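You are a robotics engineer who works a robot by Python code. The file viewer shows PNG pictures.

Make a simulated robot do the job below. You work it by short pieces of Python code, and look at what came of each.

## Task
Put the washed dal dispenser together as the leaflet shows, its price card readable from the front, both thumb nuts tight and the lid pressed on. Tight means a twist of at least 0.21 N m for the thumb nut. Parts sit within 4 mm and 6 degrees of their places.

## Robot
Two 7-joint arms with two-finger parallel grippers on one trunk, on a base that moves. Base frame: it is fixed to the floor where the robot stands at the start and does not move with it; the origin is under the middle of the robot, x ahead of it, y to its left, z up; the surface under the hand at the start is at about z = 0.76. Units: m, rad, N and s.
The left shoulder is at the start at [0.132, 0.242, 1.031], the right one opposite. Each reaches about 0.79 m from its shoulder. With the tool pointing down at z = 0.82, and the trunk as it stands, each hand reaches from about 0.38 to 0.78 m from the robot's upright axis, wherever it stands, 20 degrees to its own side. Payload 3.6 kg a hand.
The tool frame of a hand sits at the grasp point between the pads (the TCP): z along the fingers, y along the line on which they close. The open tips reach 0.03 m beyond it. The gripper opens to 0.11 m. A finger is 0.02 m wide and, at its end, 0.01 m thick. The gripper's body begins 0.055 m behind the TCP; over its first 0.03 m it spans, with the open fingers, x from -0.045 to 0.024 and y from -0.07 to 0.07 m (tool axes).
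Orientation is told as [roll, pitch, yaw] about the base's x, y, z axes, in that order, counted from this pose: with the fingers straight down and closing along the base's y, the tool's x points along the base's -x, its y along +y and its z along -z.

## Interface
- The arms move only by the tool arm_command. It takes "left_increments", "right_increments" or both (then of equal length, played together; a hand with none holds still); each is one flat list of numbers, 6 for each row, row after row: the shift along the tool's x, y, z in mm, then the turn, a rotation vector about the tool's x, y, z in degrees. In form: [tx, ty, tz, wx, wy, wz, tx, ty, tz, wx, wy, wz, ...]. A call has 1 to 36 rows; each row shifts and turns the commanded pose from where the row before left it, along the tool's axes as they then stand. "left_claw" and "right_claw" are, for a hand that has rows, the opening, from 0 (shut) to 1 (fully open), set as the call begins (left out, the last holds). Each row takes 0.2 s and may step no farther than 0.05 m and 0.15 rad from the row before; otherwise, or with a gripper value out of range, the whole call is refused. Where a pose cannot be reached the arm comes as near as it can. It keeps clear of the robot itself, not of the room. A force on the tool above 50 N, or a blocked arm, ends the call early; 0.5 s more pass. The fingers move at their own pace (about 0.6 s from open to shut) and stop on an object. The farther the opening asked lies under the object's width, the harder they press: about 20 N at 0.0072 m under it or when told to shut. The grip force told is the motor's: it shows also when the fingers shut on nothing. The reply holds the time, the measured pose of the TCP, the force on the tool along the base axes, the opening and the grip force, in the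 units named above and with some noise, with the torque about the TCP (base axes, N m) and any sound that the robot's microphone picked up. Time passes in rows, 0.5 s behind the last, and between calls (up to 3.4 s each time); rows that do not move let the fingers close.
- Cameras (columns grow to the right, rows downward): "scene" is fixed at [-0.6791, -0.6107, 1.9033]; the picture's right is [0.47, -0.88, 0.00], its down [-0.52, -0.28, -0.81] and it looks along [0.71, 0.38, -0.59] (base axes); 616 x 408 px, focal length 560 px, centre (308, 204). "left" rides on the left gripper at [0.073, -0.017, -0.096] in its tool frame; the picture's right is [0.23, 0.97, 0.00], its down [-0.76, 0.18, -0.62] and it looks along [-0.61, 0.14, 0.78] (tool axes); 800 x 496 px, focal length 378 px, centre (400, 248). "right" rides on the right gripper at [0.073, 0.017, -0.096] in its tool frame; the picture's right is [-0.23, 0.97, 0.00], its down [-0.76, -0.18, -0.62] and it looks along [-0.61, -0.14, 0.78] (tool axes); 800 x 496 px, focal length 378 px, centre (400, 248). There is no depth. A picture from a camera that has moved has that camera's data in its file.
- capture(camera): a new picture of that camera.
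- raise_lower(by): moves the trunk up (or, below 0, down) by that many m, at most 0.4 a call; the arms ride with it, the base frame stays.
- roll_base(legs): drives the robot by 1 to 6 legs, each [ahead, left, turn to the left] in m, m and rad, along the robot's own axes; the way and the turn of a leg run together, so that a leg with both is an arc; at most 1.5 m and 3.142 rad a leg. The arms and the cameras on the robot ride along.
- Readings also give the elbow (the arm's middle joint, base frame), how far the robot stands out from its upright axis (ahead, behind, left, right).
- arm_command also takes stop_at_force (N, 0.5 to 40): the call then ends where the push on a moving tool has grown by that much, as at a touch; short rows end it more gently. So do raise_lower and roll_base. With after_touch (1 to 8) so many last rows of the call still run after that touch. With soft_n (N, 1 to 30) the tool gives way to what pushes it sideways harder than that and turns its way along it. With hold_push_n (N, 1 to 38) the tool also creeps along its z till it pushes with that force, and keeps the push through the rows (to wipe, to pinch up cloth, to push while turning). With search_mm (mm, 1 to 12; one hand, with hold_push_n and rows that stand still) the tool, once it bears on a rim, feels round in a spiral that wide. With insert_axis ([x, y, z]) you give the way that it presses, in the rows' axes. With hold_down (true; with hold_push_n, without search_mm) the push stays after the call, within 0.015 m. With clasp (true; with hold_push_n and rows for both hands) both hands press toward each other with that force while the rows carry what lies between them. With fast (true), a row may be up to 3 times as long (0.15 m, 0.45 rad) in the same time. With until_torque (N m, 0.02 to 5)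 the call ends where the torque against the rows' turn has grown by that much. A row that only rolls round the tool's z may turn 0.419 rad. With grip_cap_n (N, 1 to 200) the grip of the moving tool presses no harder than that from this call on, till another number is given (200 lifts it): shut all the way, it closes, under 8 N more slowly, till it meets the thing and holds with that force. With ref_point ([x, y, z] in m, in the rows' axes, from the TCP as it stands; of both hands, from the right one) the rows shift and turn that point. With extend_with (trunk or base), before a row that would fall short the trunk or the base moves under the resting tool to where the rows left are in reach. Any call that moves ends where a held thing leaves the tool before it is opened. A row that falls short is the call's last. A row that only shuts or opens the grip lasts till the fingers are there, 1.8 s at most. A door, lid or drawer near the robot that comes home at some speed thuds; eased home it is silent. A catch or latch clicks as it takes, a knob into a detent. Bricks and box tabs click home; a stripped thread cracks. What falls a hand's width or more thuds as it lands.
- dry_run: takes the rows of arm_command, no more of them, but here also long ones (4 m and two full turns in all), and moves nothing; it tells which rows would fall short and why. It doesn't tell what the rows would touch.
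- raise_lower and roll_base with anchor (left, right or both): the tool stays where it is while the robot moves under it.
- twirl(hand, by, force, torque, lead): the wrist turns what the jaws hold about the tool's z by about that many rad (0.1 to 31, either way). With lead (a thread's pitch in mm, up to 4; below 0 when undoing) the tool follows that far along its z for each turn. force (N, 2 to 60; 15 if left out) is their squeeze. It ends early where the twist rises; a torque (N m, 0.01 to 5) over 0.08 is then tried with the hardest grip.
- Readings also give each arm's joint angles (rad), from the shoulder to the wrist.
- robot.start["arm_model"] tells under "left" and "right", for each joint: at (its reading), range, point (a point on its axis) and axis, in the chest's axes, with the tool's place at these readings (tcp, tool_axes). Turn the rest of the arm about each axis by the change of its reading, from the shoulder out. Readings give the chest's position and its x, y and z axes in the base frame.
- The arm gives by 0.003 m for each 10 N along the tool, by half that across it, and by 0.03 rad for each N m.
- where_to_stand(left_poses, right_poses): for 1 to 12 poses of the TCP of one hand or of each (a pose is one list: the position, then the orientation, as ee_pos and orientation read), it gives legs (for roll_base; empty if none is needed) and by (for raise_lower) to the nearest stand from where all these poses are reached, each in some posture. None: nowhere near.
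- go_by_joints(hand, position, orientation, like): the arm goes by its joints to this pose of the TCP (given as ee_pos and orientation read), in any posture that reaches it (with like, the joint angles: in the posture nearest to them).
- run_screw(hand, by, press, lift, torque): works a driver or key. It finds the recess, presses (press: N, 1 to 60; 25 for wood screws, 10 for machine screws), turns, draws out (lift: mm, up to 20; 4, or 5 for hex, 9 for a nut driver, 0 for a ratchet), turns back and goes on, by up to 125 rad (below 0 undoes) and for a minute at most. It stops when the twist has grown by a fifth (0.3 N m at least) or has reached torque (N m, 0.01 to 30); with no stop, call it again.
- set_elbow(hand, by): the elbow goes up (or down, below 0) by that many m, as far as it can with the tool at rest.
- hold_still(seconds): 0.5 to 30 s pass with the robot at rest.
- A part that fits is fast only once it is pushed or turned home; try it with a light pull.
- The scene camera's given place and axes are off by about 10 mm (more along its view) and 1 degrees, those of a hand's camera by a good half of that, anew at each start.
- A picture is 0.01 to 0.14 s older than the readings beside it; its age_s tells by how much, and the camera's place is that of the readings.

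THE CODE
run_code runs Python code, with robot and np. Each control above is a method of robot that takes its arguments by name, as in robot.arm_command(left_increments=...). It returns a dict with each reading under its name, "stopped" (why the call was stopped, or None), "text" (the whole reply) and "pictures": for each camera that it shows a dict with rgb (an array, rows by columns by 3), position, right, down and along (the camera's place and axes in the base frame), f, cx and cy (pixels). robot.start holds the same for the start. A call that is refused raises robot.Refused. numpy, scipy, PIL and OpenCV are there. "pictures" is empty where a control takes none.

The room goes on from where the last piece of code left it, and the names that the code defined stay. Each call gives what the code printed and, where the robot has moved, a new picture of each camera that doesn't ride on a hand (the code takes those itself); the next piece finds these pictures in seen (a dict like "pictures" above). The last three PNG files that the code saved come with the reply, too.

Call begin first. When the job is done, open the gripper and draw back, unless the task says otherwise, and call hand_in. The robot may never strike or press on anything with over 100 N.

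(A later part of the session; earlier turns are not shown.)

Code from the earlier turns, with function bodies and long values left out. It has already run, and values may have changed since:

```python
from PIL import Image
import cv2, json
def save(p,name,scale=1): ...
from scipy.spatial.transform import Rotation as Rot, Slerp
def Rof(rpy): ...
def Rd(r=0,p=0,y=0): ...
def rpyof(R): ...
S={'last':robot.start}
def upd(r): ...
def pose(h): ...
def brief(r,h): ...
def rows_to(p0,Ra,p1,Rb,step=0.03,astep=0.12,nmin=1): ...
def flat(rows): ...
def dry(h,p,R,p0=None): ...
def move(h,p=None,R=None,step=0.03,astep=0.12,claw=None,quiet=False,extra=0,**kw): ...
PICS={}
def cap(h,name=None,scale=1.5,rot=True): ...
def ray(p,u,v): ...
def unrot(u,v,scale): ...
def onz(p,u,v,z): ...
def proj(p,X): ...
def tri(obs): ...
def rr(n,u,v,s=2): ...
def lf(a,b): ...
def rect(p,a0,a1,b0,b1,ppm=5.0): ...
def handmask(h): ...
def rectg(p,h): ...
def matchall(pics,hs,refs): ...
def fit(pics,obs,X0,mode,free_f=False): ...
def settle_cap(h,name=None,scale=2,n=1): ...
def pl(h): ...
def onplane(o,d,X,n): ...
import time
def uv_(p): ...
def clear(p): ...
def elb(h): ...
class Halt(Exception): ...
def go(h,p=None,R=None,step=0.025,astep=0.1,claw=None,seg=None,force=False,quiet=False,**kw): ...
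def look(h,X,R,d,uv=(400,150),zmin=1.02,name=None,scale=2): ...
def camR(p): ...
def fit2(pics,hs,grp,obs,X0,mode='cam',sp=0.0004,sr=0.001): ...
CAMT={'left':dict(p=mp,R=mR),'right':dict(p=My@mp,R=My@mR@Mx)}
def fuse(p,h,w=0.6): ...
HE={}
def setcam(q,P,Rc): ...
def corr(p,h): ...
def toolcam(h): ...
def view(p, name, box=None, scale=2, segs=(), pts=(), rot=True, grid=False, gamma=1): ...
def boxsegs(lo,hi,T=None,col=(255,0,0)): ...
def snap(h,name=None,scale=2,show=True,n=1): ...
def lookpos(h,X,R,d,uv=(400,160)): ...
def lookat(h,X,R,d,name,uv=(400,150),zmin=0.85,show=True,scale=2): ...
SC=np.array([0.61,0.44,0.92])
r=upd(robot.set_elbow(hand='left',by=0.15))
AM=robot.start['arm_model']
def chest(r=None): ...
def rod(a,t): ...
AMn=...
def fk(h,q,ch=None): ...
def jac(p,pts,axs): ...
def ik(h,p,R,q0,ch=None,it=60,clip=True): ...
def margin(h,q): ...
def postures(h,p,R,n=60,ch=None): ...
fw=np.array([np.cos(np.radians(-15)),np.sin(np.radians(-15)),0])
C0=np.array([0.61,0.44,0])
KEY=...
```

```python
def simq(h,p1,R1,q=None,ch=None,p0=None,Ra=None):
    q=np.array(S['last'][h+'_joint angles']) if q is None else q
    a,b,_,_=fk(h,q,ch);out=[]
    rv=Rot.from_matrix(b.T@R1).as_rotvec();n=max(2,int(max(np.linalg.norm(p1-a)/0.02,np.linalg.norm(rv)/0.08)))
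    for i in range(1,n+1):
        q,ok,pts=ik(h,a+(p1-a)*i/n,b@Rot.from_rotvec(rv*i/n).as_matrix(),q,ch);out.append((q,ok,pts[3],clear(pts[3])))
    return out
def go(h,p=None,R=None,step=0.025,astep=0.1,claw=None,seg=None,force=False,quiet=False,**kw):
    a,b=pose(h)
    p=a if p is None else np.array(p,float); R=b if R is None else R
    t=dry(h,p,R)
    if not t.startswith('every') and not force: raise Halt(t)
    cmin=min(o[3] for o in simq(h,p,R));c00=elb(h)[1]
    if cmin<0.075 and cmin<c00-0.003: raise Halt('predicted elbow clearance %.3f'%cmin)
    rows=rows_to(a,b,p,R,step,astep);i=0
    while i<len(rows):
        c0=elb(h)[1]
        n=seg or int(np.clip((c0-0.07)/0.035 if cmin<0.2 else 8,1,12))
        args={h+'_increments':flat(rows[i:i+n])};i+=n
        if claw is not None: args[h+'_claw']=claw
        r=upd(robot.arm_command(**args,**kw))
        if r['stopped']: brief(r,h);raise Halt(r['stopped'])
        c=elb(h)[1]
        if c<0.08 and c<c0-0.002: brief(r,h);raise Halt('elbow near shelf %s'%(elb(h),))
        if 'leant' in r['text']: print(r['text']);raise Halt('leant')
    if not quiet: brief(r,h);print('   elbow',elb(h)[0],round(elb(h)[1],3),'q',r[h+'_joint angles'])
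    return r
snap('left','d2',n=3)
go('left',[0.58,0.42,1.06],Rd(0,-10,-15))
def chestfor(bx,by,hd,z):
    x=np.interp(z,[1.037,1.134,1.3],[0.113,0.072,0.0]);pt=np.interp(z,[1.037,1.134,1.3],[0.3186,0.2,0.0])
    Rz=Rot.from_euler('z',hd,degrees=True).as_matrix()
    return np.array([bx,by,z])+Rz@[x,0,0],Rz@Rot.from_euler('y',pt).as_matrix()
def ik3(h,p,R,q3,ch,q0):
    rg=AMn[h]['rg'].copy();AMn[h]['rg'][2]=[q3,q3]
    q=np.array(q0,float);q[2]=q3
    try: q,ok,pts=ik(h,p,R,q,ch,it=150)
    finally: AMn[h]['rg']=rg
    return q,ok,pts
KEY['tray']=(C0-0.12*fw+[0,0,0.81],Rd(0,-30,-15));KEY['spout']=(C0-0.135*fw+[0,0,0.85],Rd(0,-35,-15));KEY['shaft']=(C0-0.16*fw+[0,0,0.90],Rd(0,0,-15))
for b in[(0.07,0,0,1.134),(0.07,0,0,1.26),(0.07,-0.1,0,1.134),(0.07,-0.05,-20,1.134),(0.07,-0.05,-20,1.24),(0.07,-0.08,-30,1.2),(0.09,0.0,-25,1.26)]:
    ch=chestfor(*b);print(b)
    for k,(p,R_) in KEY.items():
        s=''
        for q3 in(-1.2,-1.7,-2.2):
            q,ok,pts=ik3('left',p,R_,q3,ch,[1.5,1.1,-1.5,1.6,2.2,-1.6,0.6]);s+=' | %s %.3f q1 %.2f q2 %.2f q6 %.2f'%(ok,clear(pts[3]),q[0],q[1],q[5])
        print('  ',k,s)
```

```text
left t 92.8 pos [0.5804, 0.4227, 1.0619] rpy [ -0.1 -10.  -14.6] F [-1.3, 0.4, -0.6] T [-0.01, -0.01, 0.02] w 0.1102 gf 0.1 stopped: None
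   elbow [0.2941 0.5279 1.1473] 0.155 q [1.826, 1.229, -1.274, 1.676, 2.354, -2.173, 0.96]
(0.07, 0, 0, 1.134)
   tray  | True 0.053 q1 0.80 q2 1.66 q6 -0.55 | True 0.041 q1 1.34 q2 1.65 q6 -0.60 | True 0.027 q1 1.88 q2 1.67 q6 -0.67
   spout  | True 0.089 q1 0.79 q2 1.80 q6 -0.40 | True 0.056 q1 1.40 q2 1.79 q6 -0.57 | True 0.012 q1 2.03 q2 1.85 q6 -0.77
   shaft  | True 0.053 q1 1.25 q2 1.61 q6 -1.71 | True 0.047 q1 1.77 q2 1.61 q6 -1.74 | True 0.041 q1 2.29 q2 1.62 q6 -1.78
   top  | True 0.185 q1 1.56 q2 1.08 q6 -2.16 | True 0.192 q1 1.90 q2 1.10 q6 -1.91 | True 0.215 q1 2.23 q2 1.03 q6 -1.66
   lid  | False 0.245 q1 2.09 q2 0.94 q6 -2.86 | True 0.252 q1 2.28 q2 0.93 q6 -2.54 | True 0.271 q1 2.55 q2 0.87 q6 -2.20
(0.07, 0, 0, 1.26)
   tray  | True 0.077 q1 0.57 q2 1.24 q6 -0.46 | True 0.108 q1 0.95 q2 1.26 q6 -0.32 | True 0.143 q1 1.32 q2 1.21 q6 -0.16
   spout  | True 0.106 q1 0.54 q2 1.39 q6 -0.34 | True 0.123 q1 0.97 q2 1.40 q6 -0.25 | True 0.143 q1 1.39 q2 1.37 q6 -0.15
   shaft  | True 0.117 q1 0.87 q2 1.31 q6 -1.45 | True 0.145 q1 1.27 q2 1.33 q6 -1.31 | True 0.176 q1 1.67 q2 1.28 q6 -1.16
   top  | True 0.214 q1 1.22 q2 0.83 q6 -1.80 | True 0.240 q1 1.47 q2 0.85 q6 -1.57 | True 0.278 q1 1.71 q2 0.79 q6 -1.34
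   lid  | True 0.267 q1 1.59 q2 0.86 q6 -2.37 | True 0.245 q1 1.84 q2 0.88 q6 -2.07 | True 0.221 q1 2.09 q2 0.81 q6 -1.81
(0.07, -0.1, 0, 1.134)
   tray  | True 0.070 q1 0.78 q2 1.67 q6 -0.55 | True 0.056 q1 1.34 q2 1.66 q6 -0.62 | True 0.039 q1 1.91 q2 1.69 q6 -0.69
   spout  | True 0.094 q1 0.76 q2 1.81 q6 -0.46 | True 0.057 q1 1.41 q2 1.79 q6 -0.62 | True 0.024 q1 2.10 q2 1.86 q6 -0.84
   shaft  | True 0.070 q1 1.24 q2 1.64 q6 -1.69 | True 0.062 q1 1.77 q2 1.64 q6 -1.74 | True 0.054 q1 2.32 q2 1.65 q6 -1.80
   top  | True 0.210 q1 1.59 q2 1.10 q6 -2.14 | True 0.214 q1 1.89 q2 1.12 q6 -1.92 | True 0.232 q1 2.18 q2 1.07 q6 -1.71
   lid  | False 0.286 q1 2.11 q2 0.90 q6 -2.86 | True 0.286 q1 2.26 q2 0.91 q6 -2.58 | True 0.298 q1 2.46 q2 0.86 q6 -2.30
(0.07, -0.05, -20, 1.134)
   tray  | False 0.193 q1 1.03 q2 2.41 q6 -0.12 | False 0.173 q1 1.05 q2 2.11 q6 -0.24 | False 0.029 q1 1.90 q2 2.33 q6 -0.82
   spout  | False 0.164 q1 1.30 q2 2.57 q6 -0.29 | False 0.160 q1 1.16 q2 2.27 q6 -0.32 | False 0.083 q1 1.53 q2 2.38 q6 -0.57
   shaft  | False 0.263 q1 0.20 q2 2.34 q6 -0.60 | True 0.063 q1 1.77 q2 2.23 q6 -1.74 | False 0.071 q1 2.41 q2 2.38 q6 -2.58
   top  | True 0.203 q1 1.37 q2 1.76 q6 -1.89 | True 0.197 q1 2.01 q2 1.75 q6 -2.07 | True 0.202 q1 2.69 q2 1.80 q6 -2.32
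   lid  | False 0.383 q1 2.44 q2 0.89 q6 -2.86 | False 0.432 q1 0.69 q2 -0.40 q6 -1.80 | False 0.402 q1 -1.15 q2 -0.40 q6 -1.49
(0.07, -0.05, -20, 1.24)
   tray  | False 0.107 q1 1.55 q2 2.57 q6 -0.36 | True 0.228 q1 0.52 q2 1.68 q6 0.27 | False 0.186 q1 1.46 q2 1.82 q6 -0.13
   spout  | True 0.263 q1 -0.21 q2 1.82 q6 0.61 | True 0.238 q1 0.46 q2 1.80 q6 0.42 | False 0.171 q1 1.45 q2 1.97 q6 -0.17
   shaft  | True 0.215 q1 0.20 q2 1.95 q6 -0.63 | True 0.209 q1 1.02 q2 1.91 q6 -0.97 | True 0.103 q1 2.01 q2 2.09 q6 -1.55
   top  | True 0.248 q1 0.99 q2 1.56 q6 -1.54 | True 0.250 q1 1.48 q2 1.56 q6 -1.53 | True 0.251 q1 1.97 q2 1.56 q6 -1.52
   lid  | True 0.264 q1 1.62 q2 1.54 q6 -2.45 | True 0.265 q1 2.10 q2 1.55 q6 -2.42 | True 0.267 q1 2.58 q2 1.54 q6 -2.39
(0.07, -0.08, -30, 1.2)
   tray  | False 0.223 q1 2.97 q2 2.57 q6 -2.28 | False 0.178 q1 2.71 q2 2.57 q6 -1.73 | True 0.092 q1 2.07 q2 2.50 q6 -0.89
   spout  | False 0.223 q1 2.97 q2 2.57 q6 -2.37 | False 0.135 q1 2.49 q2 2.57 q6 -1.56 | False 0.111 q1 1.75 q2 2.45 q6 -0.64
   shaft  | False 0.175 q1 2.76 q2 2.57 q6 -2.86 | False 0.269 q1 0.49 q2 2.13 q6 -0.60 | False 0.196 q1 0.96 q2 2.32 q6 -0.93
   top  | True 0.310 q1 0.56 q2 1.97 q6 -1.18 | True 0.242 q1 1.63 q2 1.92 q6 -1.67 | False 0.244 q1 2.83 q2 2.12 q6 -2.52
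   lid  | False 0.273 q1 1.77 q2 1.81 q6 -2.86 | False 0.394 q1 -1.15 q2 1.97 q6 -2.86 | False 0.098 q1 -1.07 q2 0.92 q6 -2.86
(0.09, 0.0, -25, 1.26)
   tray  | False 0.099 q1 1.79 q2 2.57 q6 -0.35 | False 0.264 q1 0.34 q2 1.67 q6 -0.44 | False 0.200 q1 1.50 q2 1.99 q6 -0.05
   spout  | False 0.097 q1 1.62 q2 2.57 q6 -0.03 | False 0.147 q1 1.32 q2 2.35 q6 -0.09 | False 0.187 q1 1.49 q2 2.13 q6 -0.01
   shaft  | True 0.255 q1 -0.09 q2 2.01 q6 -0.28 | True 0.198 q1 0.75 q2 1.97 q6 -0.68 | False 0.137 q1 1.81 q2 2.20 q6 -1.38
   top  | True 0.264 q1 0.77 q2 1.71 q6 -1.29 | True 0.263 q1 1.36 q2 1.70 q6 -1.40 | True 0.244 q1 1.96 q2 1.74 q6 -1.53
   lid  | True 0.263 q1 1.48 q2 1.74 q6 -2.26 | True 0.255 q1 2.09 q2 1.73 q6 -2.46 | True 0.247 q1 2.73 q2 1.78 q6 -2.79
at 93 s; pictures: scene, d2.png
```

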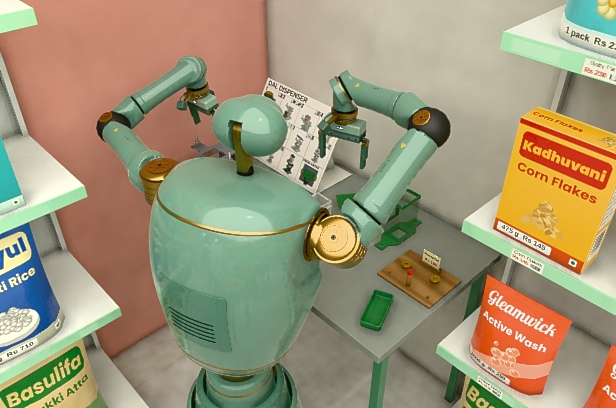

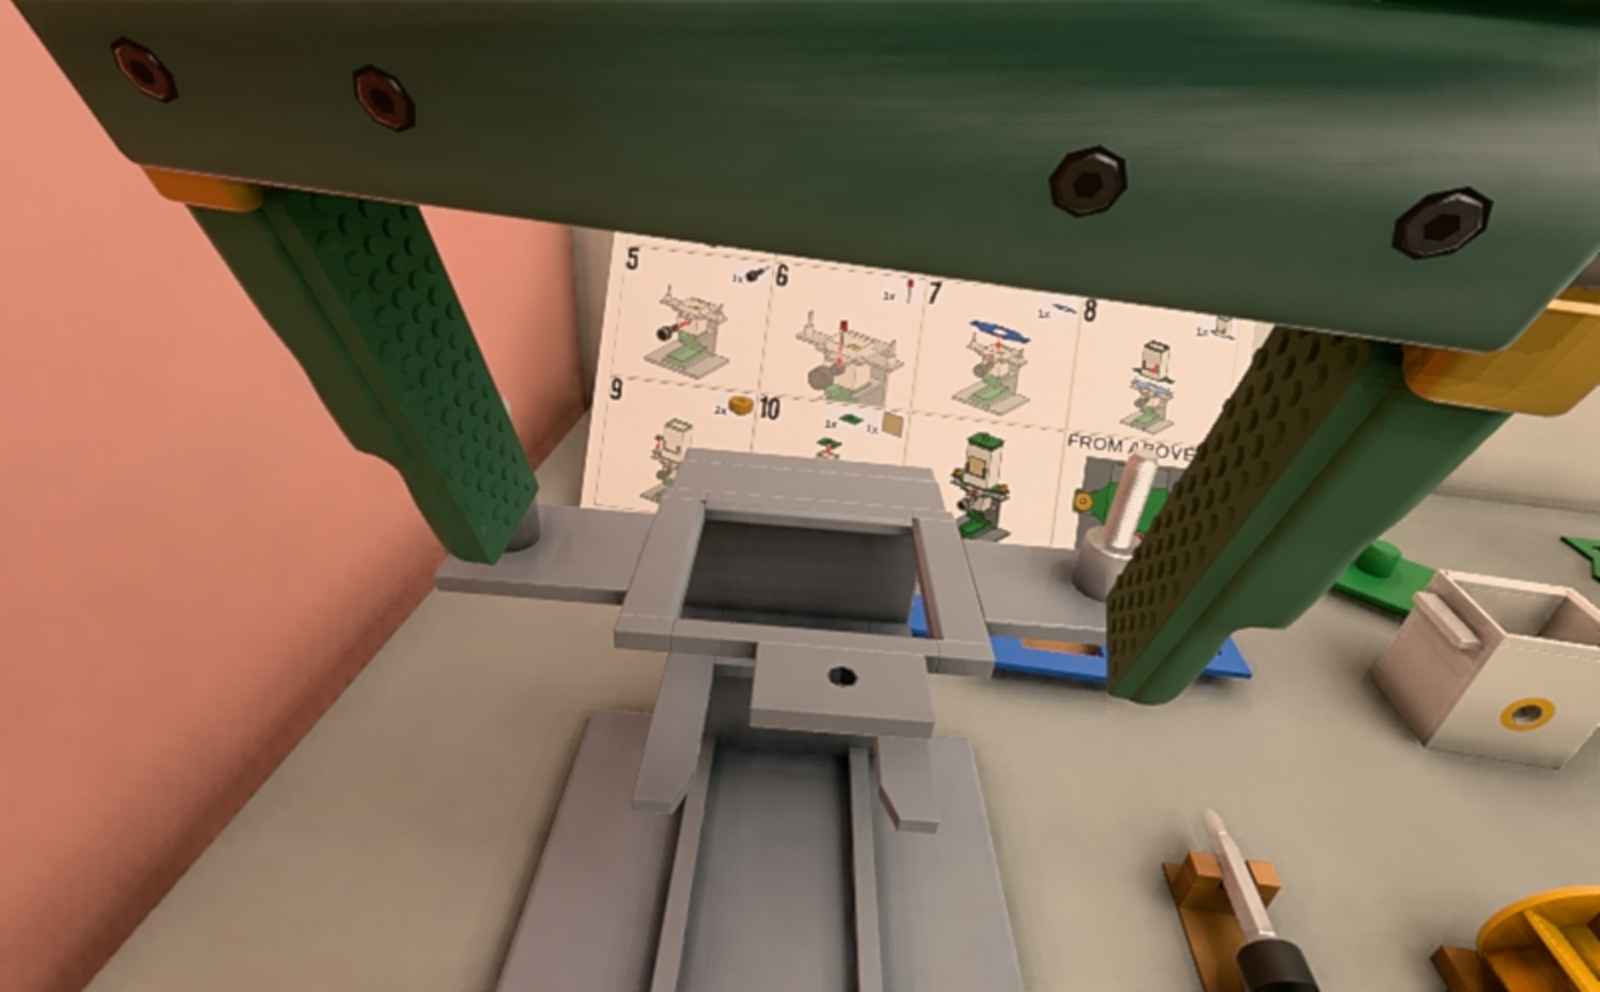

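```python
r=upd(robot.raise_lower(by=0.12));print(r['stopped'],r['chest position'],r['chest axes'],elb('left'),elb('right'))
lookat('left',SC-[0,0,0.04],Rd(0,-15,25),0.25,'d3',zmin=0.97)
for k in('b1','b2','b3','b4'): PICS[k]=corr(PICS[k],'left')
def T3(*o):
    X,e=tri([rr(*k) for k in o]);return X,np.round(np.array(e)*1000,1)
P={}
P['frameFL']=T3(('d1',637,802),('d2',615,630),('b3',638,522));P['frameFR']=T3(('d1',967,818),('d2',994,660),('b3',895,570))
P['backL']=T3(('d1',687,495),('d2',689,449),('b3',722,391));P['backR']=T3(('d1',944,501),('d2',931,468),('b3',912,418))
P['hole']=T3(('d1',830,851),('d2',842,677),('b3',781,569))
P['tabFL']=T3(('d1',755,896),('d2',751,708),('b3',716,583));P['tabFR']=T3(('d1',906,902),('d2',934,721),('b3',835,604))
P['baseFL']=T3(('d1',603,962),('b3',537,826));P['baseFR']=T3(('d1',1016,984),('b3',934,917))
P['railL']=T3(('d1',722,943),('b3',654,822));P['railR']=T3(('d1',891,951),('b3',813,860))
P['forkL']=T3(('d2',633,803),('b3',656,640));P['forkR']=T3(('d2',938,824),('b3',868,682))
P['inBL']=T3(('d1',708,592),('d2',706,501),('b3',723,432));P['inBR']=T3(('d1',914,598),('d2',913,517),('b3',882,459))
P['inFL']=T3(('d1',685,781),('d2',676,618));P['inFR']=T3(('d1',922,793),('d2',933,639))
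P['wingL']=T3(('d1',477,738),('d2',438,573))
P['studL']=T3(('d1',479,631),('b3',567,360),('b1',72,650));P['studR']=T3(('d2',1142,463),('b3',1030,430),('b1',557,795))
d=P['frameFL'][0]+P['backL'][0]-P['frameFR'][0]-P['backR'][0];yaw0=np.arctan2(-d[0],d[1]);c0=(P['studL'][0]+P['studR'][0])/2;print(np.degrees(yaw0),c0)
Rz=Rot.from_euler('z',yaw0).as_matrix()
for k,(X,e) in P.items(): print(k,(Rz.T@(X-c0*[1,1,0])*1000).round(1),e)
```

```text
None [0.1056, -0.0002, 1.2552] [[0.9956, -0.0029, -0.0938], [0.0029, 1.0, -0.0002], [0.0938, -0.0001, 0.9956]] (array([0.2888, 0.5096, 1.272 ]), np.float64(0.23491151183742448)) (array([ 0.3739, -0.3281,  1.4203]), np.float64(0.12244810583358624))
left t 98.0 pos [0.5572, 0.4111, 1.0075] rpy [  0.1 -15.   24.8] F [0.3, -0.1, -0.7] T [0.03, -0.01, -0.01] w 0.1102 gf 0.0 stopped: None
   elbow [0.2573 0.5232 1.2175] 0.171 q [1.351, 1.213, -1.381, 1.801, 1.698, -1.623, 1.536]
-14.483469289218633 [0.6138 0.4394 0.9588]
frameFL [-35.9  47.1 916.4] [1.  0.5 0.6]
frameFR [-35.6 -48.2 916.8] [0.4 0.3 0.2]
backL [ 66.6  45.2 915.1] [0.9 0.5 1. ]
backR [ 66.3 -44.9 916.9] [1.4 0.8 0.6]
hole [-46.   -9.5 916.7] [0.7 0.3 0.4]
tabFL [-58.1  10.8 916.2] [0.8 0.8 0.1]
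tabFR [-57.4 -30.4 916.6] [0.6 0.4 0.2]
baseFL [-84.7  87.4 767.5] [0.6 0.6]
baseFR [-83.2 -89.8 770.3] [0.2 0.2]
railL [-74.7  35.3 776.1] [0.7 0.7]
railR [-73.9 -36.6 775.1] [0.6 0.6]
forkL [-36.9  44.5 852.4] [0.3 0.3]
forkR [-34.1 -45.7 850.4] [0.2 0.2]
inBL [ 29.5  33.6 916.8] [1.2 0.3 1. ]
inBR [ 30.3 -34.7 916.7] [0.5 0.8 0.4]
inFL [-29.4  33.2 916.3] [0.3 0.3]
inFR [-29.3 -34.7 916.5] [1.4 1.4]
wingL [-20.1  98.1 916.9] [0.5 0.5]
studL [ -0.6  85.6 958.7] [0.9 0.8 0.4]
studR [  0.6 -85.6 958.9] [0.9 1.1 0.2]
at 98 s; pictures: scene, d3.png
```

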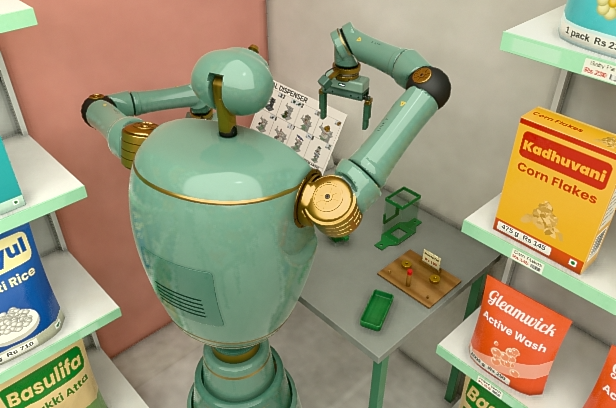

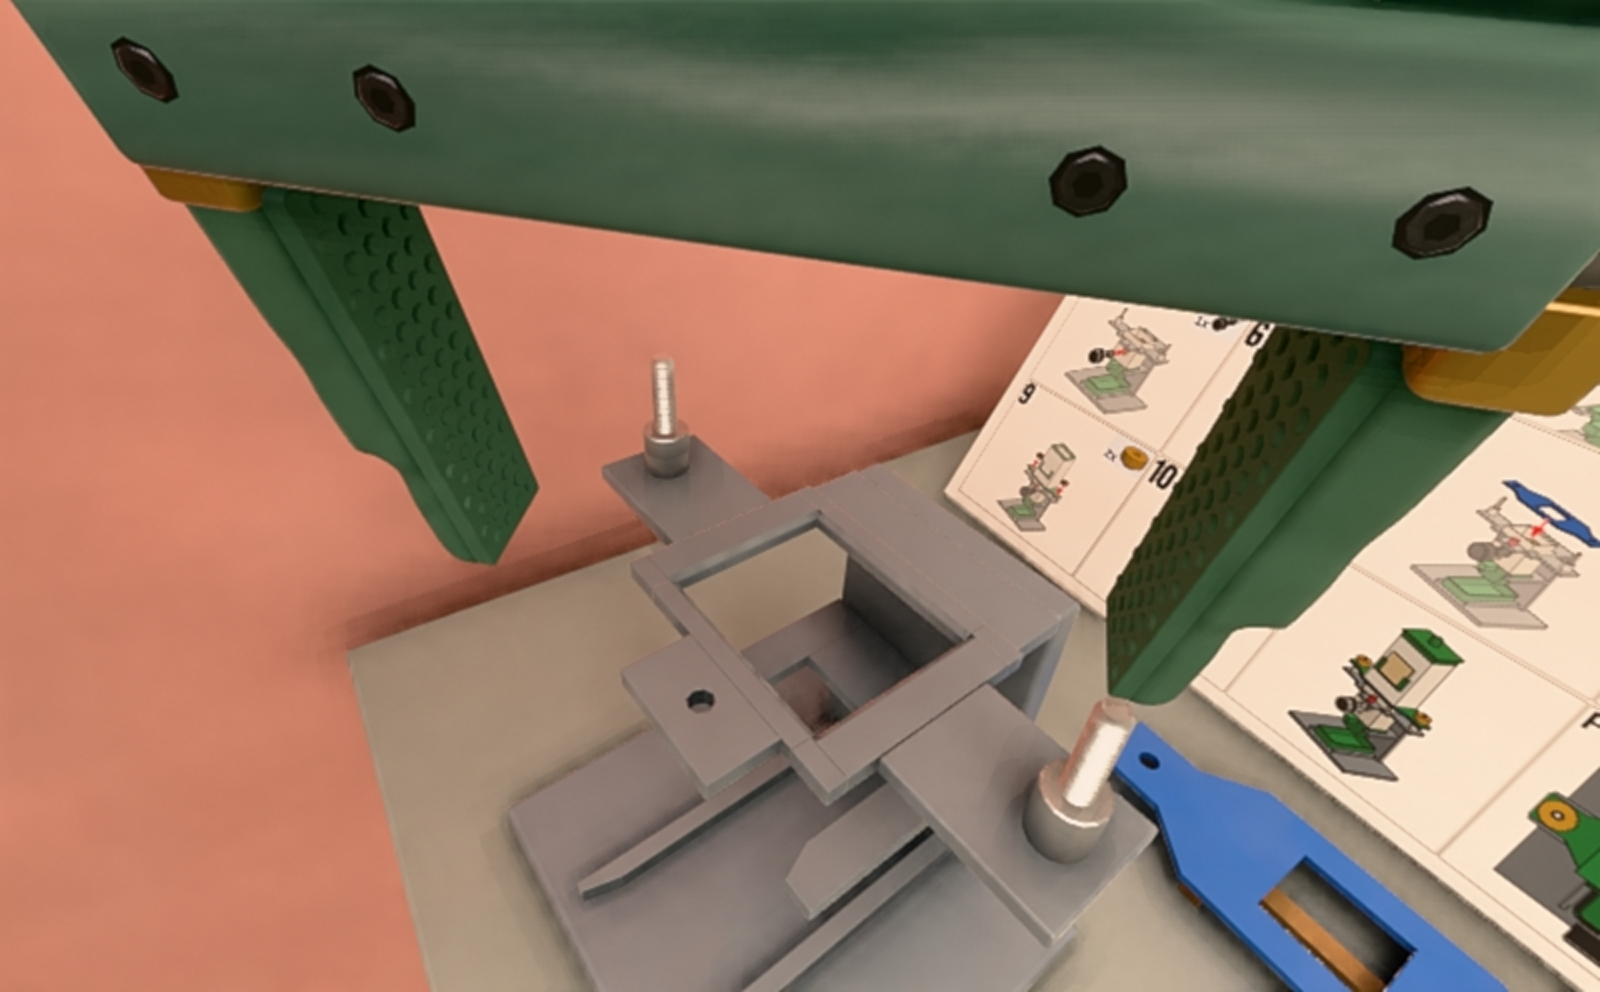

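```python
from scipy.spatial import ConvexHull
from scipy.ndimage import map_coordinates
def prism(poly,a,b,axis='z',poly2=None,smooth=False,solid=True,use=True):
    poly=np.array(poly,float);poly2=poly if poly2 is None else np.array(poly2,float);n=len(poly)
    V=np.vstack([np.c_[poly,np.full(n,a)],np.c_[poly2,np.full(n,b)]])
    if axis=='x': V=V[:,[2,0,1]]
    if axis=='y': V=V[:,[0,2,1]]
    return dict(V=V,n=n,smooth=smooth,solid=solid,use=use)
def box(x0,x1,y0,y1,z0,z1,**k): return prism([(x0,y0),(x1,y0),(x1,y1),(x0,y1)],z0,z1,**k)
def circ(c,r,n=24,ph=0): t=ph+np.arange(n)*2*np.pi/n;return np.c_[c[0]+r*np.cos(t),c[1]+r*np.sin(t)]
def cyl(c,r,a,b,axis='z',r2=None,n=24,**k): return prism(circ(c,r,n),a,b,axis,None if r2 is None else circ(c,r2,n),smooth=True,**k)
def loop(pts,**k): return dict(V=np.array(pts,float),n=len(pts),smooth=False,solid=False,use=True,loop=True)
def poseof(d): return np.array([d['x'],d['y'],d['z']])/1000,Rot.from_euler('xyz',[d.get('rx',0),d.get('ry',0),d['rz']],degrees=True).as_matrix()
def world(model,d,frame=None):
    t,R=poseof(d)
    if frame is not None: t,R=frame[0]+frame[1]@t,frame[1]@R
    out=[]
    for pr in model(d):
        q=dict(pr);q['V']=pr['V']/1000@R.T+t;out.append(q)
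    return out
def handprims(p):
    w=p.get('w',0.11)*500;pr=[box(-45,24,-72,72,-95,-52)]
    for s in(1,-1): pr+=[box(-10.5,10.5,s*(w-0.5),s*(w+11),-55,30.5),box(-10.5,10.5,s*w,s*(w+18),-55,10),box(-14,16,s*(w+2),s*(w+22),-55,-40)]
    for q in pr: q['V']=q['V']/1000@p['tool'][1].T+p['tool'][0]
    return pr
def occluded(X,o,prims,shrink=0.00025):
    occ=np.zeros(len(X),bool);D=o-X
    for pr in prims:
        if not pr['solid']: continue
        E=ConvexHull(pr['V']).equations;num=X@E[:,:3].T+E[:,3]+shrink;den=D@E[:,:3].T
        with np.errstate(divide='ignore',invalid='ignore'): t=-num/den
        lo=np.where(den<0,t,0).max(1).clip(0);hi=np.where(den>0,t,1).min(1).clip(None,1)
        occ|=lo<hi
    return occ
def samples(prims,p,occl=(),sp=3.0):
    o=p['position'];I=[];J=[];Tt=[];off=0
    for pr in prims:
        V=pr['V'];n=pr['n'];E=[]
        if pr['use']:
            if pr.get('loop'): E=[(i,(i+1)%n) for i in range(n)]
            else:
                E=[(i,(i+1)%n) for i in range(n)]+[(n+i,n+(i+1)%n) for i in range(n)]
                if pr['smooth']:
                    N=np.cross(np.roll(V[:n],-1,0)-V[:n],V[n:]-V[:n]);f=np.sign(((o-V[:n])*N).sum(1));E+=[(i,n+i) for i in range(n) if f[i]!=f[i-1]]
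                else: E+=[(i,n+i) for i in range(n)]
            if ((V-o)@p['along']).min()>0.02:
                uv=proj(p,V)
                for i,j in E:
                    m=int(min(60,max(1,np.linalg.norm(uv[i]-uv[j])/sp)));I+=[off+i]*m;J+=[off+j]*m;Tt+=list((np.arange(m)+.5)/m)
        off+=len(V)
    I=np.array(I,int);J=np.array(J,int);Tt=np.array(Tt)[:,None];V=np.vstack([pr['V'] for pr in prims])
    if len(I)==0: return I,J,Tt
    X=V[I]*(1-Tt)+V[J]*Tt;uv=proj(p,X)
    ok=(uv>4).all(1)&(uv<[796,492]).all(1)&~occluded(X,o,list(prims)+list(occl))
    if p.get('tool') is not None: ok&=~occluded(X,o,handprims(p),-0.0005)
    return I[ok],J[ok],Tt[ok]
def findedges(p,uv,nn,rad,thr=3.0):
    if 'g' not in p: p['g']=cv2.GaussianBlur(p['rgb'].astype(np.float32),(0,0),0.6)
    s=np.arange(-rad-1,rad+1.01,0.25);tt=np.c_[-nn[:,1],nn[:,0]];prof=0
    for k in(-1,0,1):
        Q=uv[:,None]+s[None,:,None]*nn[:,None]+k*tt[:,None]-0.5
        prof=prof+np.stack([map_coordinates(p['g'][...,c],[Q[...,1],Q[...,0]],order=1,mode='nearest') for c in range(3)],-1)/3
    G=np.linalg.norm(prof[:,4:]-prof[:,:-4],axis=2)/np.sqrt(3);s=s[2:-2]
    pk=(G[:,1:-1]>=G[:,:-2])&(G[:,1:-1]>G[:,2:])&(G[:,1:-1]>thr)
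    score=np.where(pk,np.sqrt(G[:,1:-1])*np.exp(-(s[1:-1]/rad)**2*1.2),0);k=score.argmax(1)+1;r=np.arange(len(uv));ok=score.max(1)>0
    a,b,c=G[r,k-1],G[r,k],G[r,k+1];d=s[k]+0.25*np.clip(0.5*(a-c)/(a-2*b+c-1e-9),-1,1)
    return d,ok,b
def dcam(p,e):
    q=dict(f=p['f'],cx=p['cx'],cy=p['cy']);Rc=np.c_[p['right'],p['down'],p['along']]
    return setcam(q,p['position']+e[:3]/1000,Rot.from_rotvec(e[3:]/1000).as_matrix()@Rc)
def apply_delta(p,e):
    q=dict(p);dR=Rot.from_rotvec(e[3:]/1000).as_matrix();P=p['position']+e[:3]/1000
    q['tool']=(P+dR@(p['tool'][0]-p['position']),dR@p['tool'][1]);return setcam(q,P,dR@np.c_[p['right'],p['down'],p['along']])
def efit(model,d,free,pics,rads=(6,4,3,2,1.5,1.5),sp=0.4,sr=0.6,occl=(),intool=False,prior=None,verbose=True,thr=3.0):
    d=dict(d);d0=dict(d);n=len(pics);E=np.zeros((n,6));nf=len(free);prior=prior or {}
    fr=lambda p:(p['tool'] if intool else None)
    for rad in rads:
      for rep in range(2):
        Js=[];rs=[];ws=[]
        for i,p0 in enumerate(pics):
            p=apply_delta(p0,E[i]) if not intool else p0
            if 'g' not in p0: p0['g']=cv2.GaussianBlur(p0['rgb'].astype(np.float32),(0,0),0.6)
            p['g']=p0['g'];pr=world(model,d,fr(p));I,J,Tt=samples(pr,p,occl)
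            if len(I)==0: continue
            def pts(dd): V=np.vstack([q['V'] for q in world(model,dd,fr(p))]);return V[I]*(1-Tt)+V[J]*Tt,V
            X,V=pts(d);uv=proj(p,X);tn=proj(p,V[J])-proj(p,V[I]);tn/=np.linalg.norm(tn,axis=1,keepdims=True)+1e-12;nn=np.c_[-tn[:,1],tn[:,0]]
            r,ok,g=findedges(p,uv,nn,rad,thr);Jm=np.zeros((len(I),nf+6*n))
            for k,key in enumerate(free):
                dd=dict(d);dd[key]=d[key]+0.01;Jm[:,k]=((proj(p,pts(dd)[0])-uv)*nn).sum(1)/0.01
            if not intool:
                for k in range(6): Jm[:,nf+6*i+k]=((proj(dcam(p,np.eye(6)[k]*0.01),X)-uv)*nn).sum(1)/0.01
            Js.append(Jm[ok]);rs.append(r[ok]);ws.append(np.clip(g[ok]/12,0.2,1))
        Jm=np.vstack(Js);r=np.concatenate(rs);w0=np.concatenate(ws)
        pw=np.r_[[1/prior.get(k,5.0)**2 for k in free],np.tile([1/sp**2]*3+[1/sr**2]*3,n)];x0=np.r_[[d[k]-d0[k] for k in free],E.ravel()];dx=np.zeros(len(pw))
        for it in range(6):
            w=w0/(1+((r-Jm@dx)/(0.3*rad))**2)/0.8**2
            H=Jm.T@(Jm*w[:,None])+np.diag(pw);dx=np.linalg.solve(H,Jm.T@(w*r)-pw*x0)
        for k,key in enumerate(free): d[key]=float(d[key]+dx[k])
        E+=dx[nf:].reshape(n,6)
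    sd=np.sqrt(np.diag(np.linalg.inv(H)))
    if verbose: print('n',len(r),'med',round(float(np.median(np.abs(r-Jm@dx))),2),' '.join('%s=%.2f(%.2f)'%(k,d[k],sd[i]) for i,k in enumerate(free)))
    return d,[apply_delta(p,e) if not intool else p for p,e in zip(pics,E)]
def overlay(p,prims,name=None,pad=25,size=1100,occl=(),gamma=1,box_=None,col=(255,0,0)):
    I,J,Tt=samples(prims,p,occl,sp=2.0);V=np.vstack([q['V'] for q in prims]);X=V[I]*(1-Tt)+V[J]*Tt
    uv=np.array([800,496])-proj(p,X)
    if box_ is None:
        lo=np.clip(uv.min(0)-pad,0,[800,496]).astype(int);hi=np.clip(uv.max(0)+pad,0,[800,496]).astype(int)
    else: lo,hi=np.array(box_[:2]),np.array(box_[2:])
    s=size/max(hi-lo);im=view(p,None,(*lo,*hi),s,gamma=gamma)
    for q in ((uv-lo)*s-0.5): cv2.circle(im,(int(q[0]*16),int(q[1]*16)),17,col,-1,cv2.LINE_AA,4)
    if name: Image.fromarray(im).save(name+'.png')
    return im
def tile(ims,name,cols=2):
    Hh=max(i.shape[0] for i in ims);W=max(i.shape[1] for i in ims);rows=(len(ims)+cols-1)//cols;o=np.zeros((Hh*rows,W*cols,3),np.uint8)
    for k,i in enumerate(ims): o[k//cols*Hh:k//cols*Hh+i.shape[0],k%cols*W:k%cols*W+i.shape[1]]=i
    Image.fromarray(o).save(name+'.png')
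def stand(d):
    g=type('g',(),d);zt=g.zt;zb=zt-g.tt;o=[box(g.bx0,g.bx1,-g.by,g.by,0,g.bz),box(g.cx0,g.cx1,-g.cy,g.cy,g.bz,zt),box(g.ix,g.cx0,-g.cy,g.cy,zb,zt),box(-g.fx,-g.ix,-g.iy,g.iy,zb,zt),
      box(g.tx,-g.fx,g.ty0,g.ty1,zb,zt),box(g.kb,g.cx0,-g.ki,g.ki,g.kz-g.kt,g.kz),loop(np.c_[circ((g.hx,g.hy),g.hr,16),np.full(16,zt)])]
    for s in(1,-1):
        o+=[box(-g.fx,g.fx,s*g.iy,s*g.fy,zb,zt),box(-g.wx,g.wx,s*g.fy,s*g.wy,zb,zt),cyl((0,s*g.sy),g.pr,zt,g.pz),cyl((0,s*g.sy),g.sr,g.pz,g.sz),
            prism([(g.kx,s*g.ko),(g.kx,s*g.kc),(g.kx2,s*g.ki),(g.cx0,s*g.ki),(g.cx0,s*g.ko)],g.kz-g.kt,g.kz),
            prism([(g.rx0,s*g.ro),(g.rx0,s*g.rc),(g.rx2,s*g.ri),(g.cx0,s*g.ri),(g.cx0,s*g.ro)],g.bz,g.rz_)]
    return o
ST=dict(x=613.8,y=439.4,z=760,rz=-14.5,zt=156.5,tt=5,bx0=-84,bx1=74,by=88.5,bz=8,cx0=56,cx1=66.4,cy=45,ix=29.5,iy=34,fx=36,fy=47.6,tx=-57.8,ty0=-30.4,ty1=10.8,kb=24,ki=27,kz=91,kt=5,hx=-46,hy=-9.5,hr=3.7,wx=20,wy=98.5,sy=85.6,pr=8,pz=171,sr=4,sz=199,kx=-35.5,ko=45,kc=33,kx2=-24,rx0=-74,ro=37.5,rc=35,rx2=-60,ri=31.5,rz_=15.5)
tile([overlay(PICS[k],world(stand,ST),size=800) for k in('d1','d2','d3','b3')],'m')
```

```text
at 98 s; pictures: m.png
```

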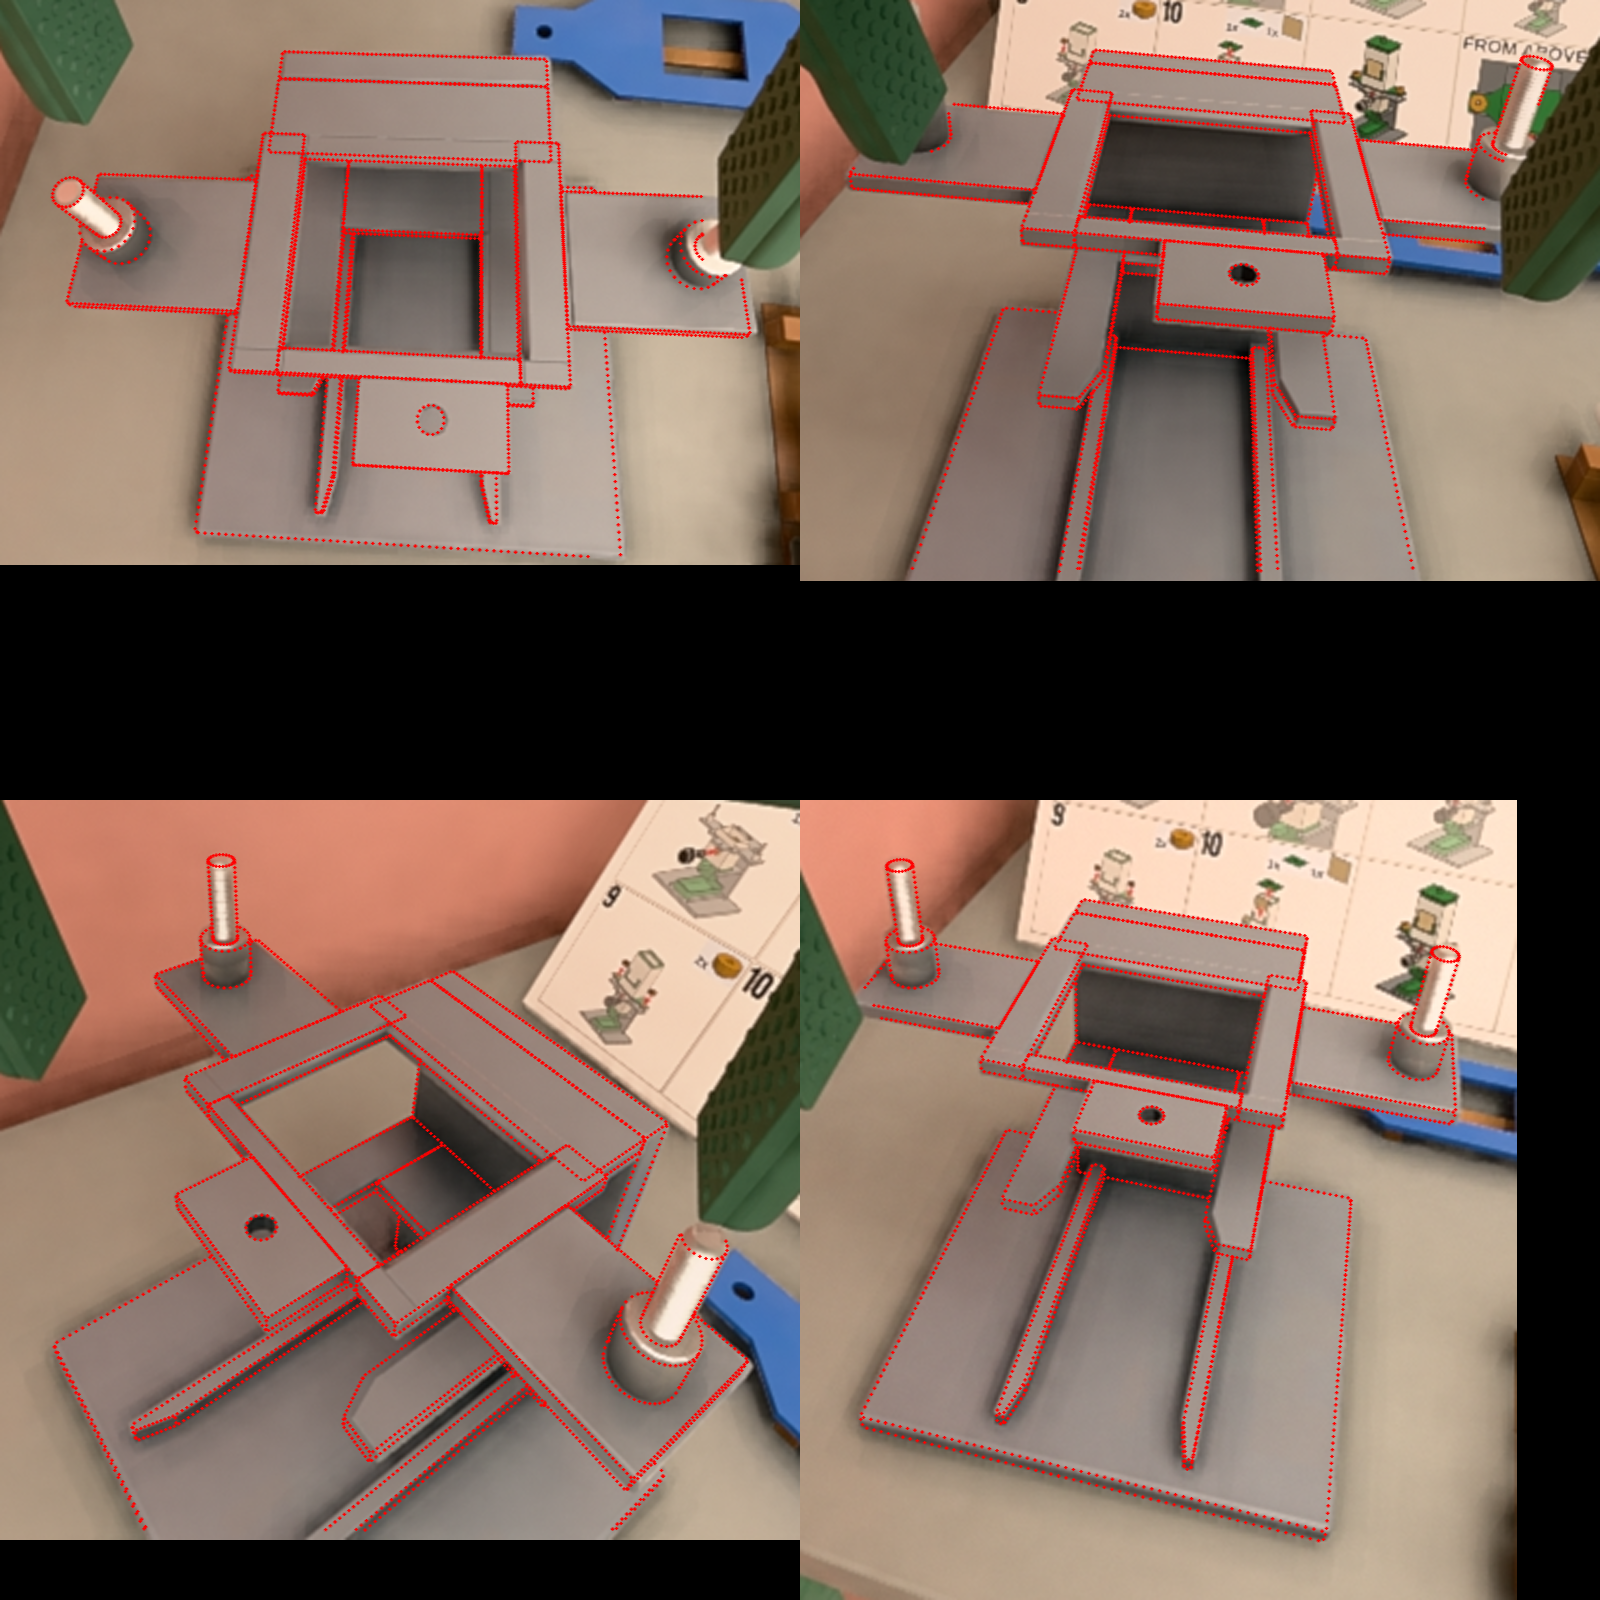

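```python
t0=time.time()
ks=['d1','d2','d3','b1','b3','b4']
ST,pp=efit(stand,ST,[k for k in ST if k!='z'],[PICS[k] for k in ks],rads=(4,3,2,1.5),prior={k:2 for k in ST})
print(time.time()-t0)
for k,p in zip(ks,pp): print(k,(p['position']-PICS[k]['position'])*1000)
tile([view(PICS['d1'],None,(300,260,500,440),4),view(PICS['d2'],None,(290,230,510,428),4*200/220)],'m')
lookat('left',[0.52,0.235,0.78],Rd(0,0,-25),0.22,'e1',zmin=0.88)
```

```text
n 7775 med 0.31 x=614.22(0.21) y=439.23(0.18) rz=-14.20(0.02) zt=154.97(0.18) tt=5.17(0.05) bx0=-84.77(0.13) bx1=73.74(0.20) by=89.75(0.09) bz=7.84(0.27) cx0=57.30(0.07) cx1=67.64(0.11) cy=45.94(0.07) ix=27.79(0.05) iy=33.64(0.05) fx=35.95(0.05) fy=47.97(0.05) tx=-58.22(0.07) ty0=-30.11(0.07) ty1=12.21(0.08) kb=25.71(0.10) ki=29.16(0.06) kz=88.43(0.23) kt=5.47(0.18) hx=-45.92(0.11) hy=-8.88(0.10) hr=3.50(0.07) wx=19.90(0.04) wy=100.38(0.10) sy=86.35(0.08) pr=7.92(0.04) pz=171.54(0.19) sr=3.68(0.04) sz=198.89(0.18) kx=-33.92(0.12) ko=46.30(0.07) kc=34.27(0.19) kx2=-21.40(0.52) rx0=-74.93(0.24) ro=38.26(0.05) rc=34.37(0.21) rx2=-59.78(0.61) ri=30.49(0.05) rz_=15.81(0.29)
9.274277210235596
d1 [0.3597 0.7731 0.4631]
d2 [-0.1344  0.1679 -0.8026]
d3 [-0.2928 -0.5884 -0.0091]
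b1 [ 0.1998 -0.6863 -0.5435]
b3 [ 0.2127 -0.016  -0.6879]
b4 [-0.3621  0.3563  0.727 ]
left t 102.8 pos [0.5073, 0.2396, 0.8883] rpy [  0.2   0.3 -24.9] F [0.6, -1.2, 0.3] T [-0.04, -0.01, -0.02] w 0.1102 gf 0.2 stopped: None
   elbow [0.3346 0.4541 1.1556] 0.215 q [1.201, 0.846, -1.522, 1.796, 1.684, -1.623, 1.037]
at 103 s; pictures: scene, m.png, e1.png
```

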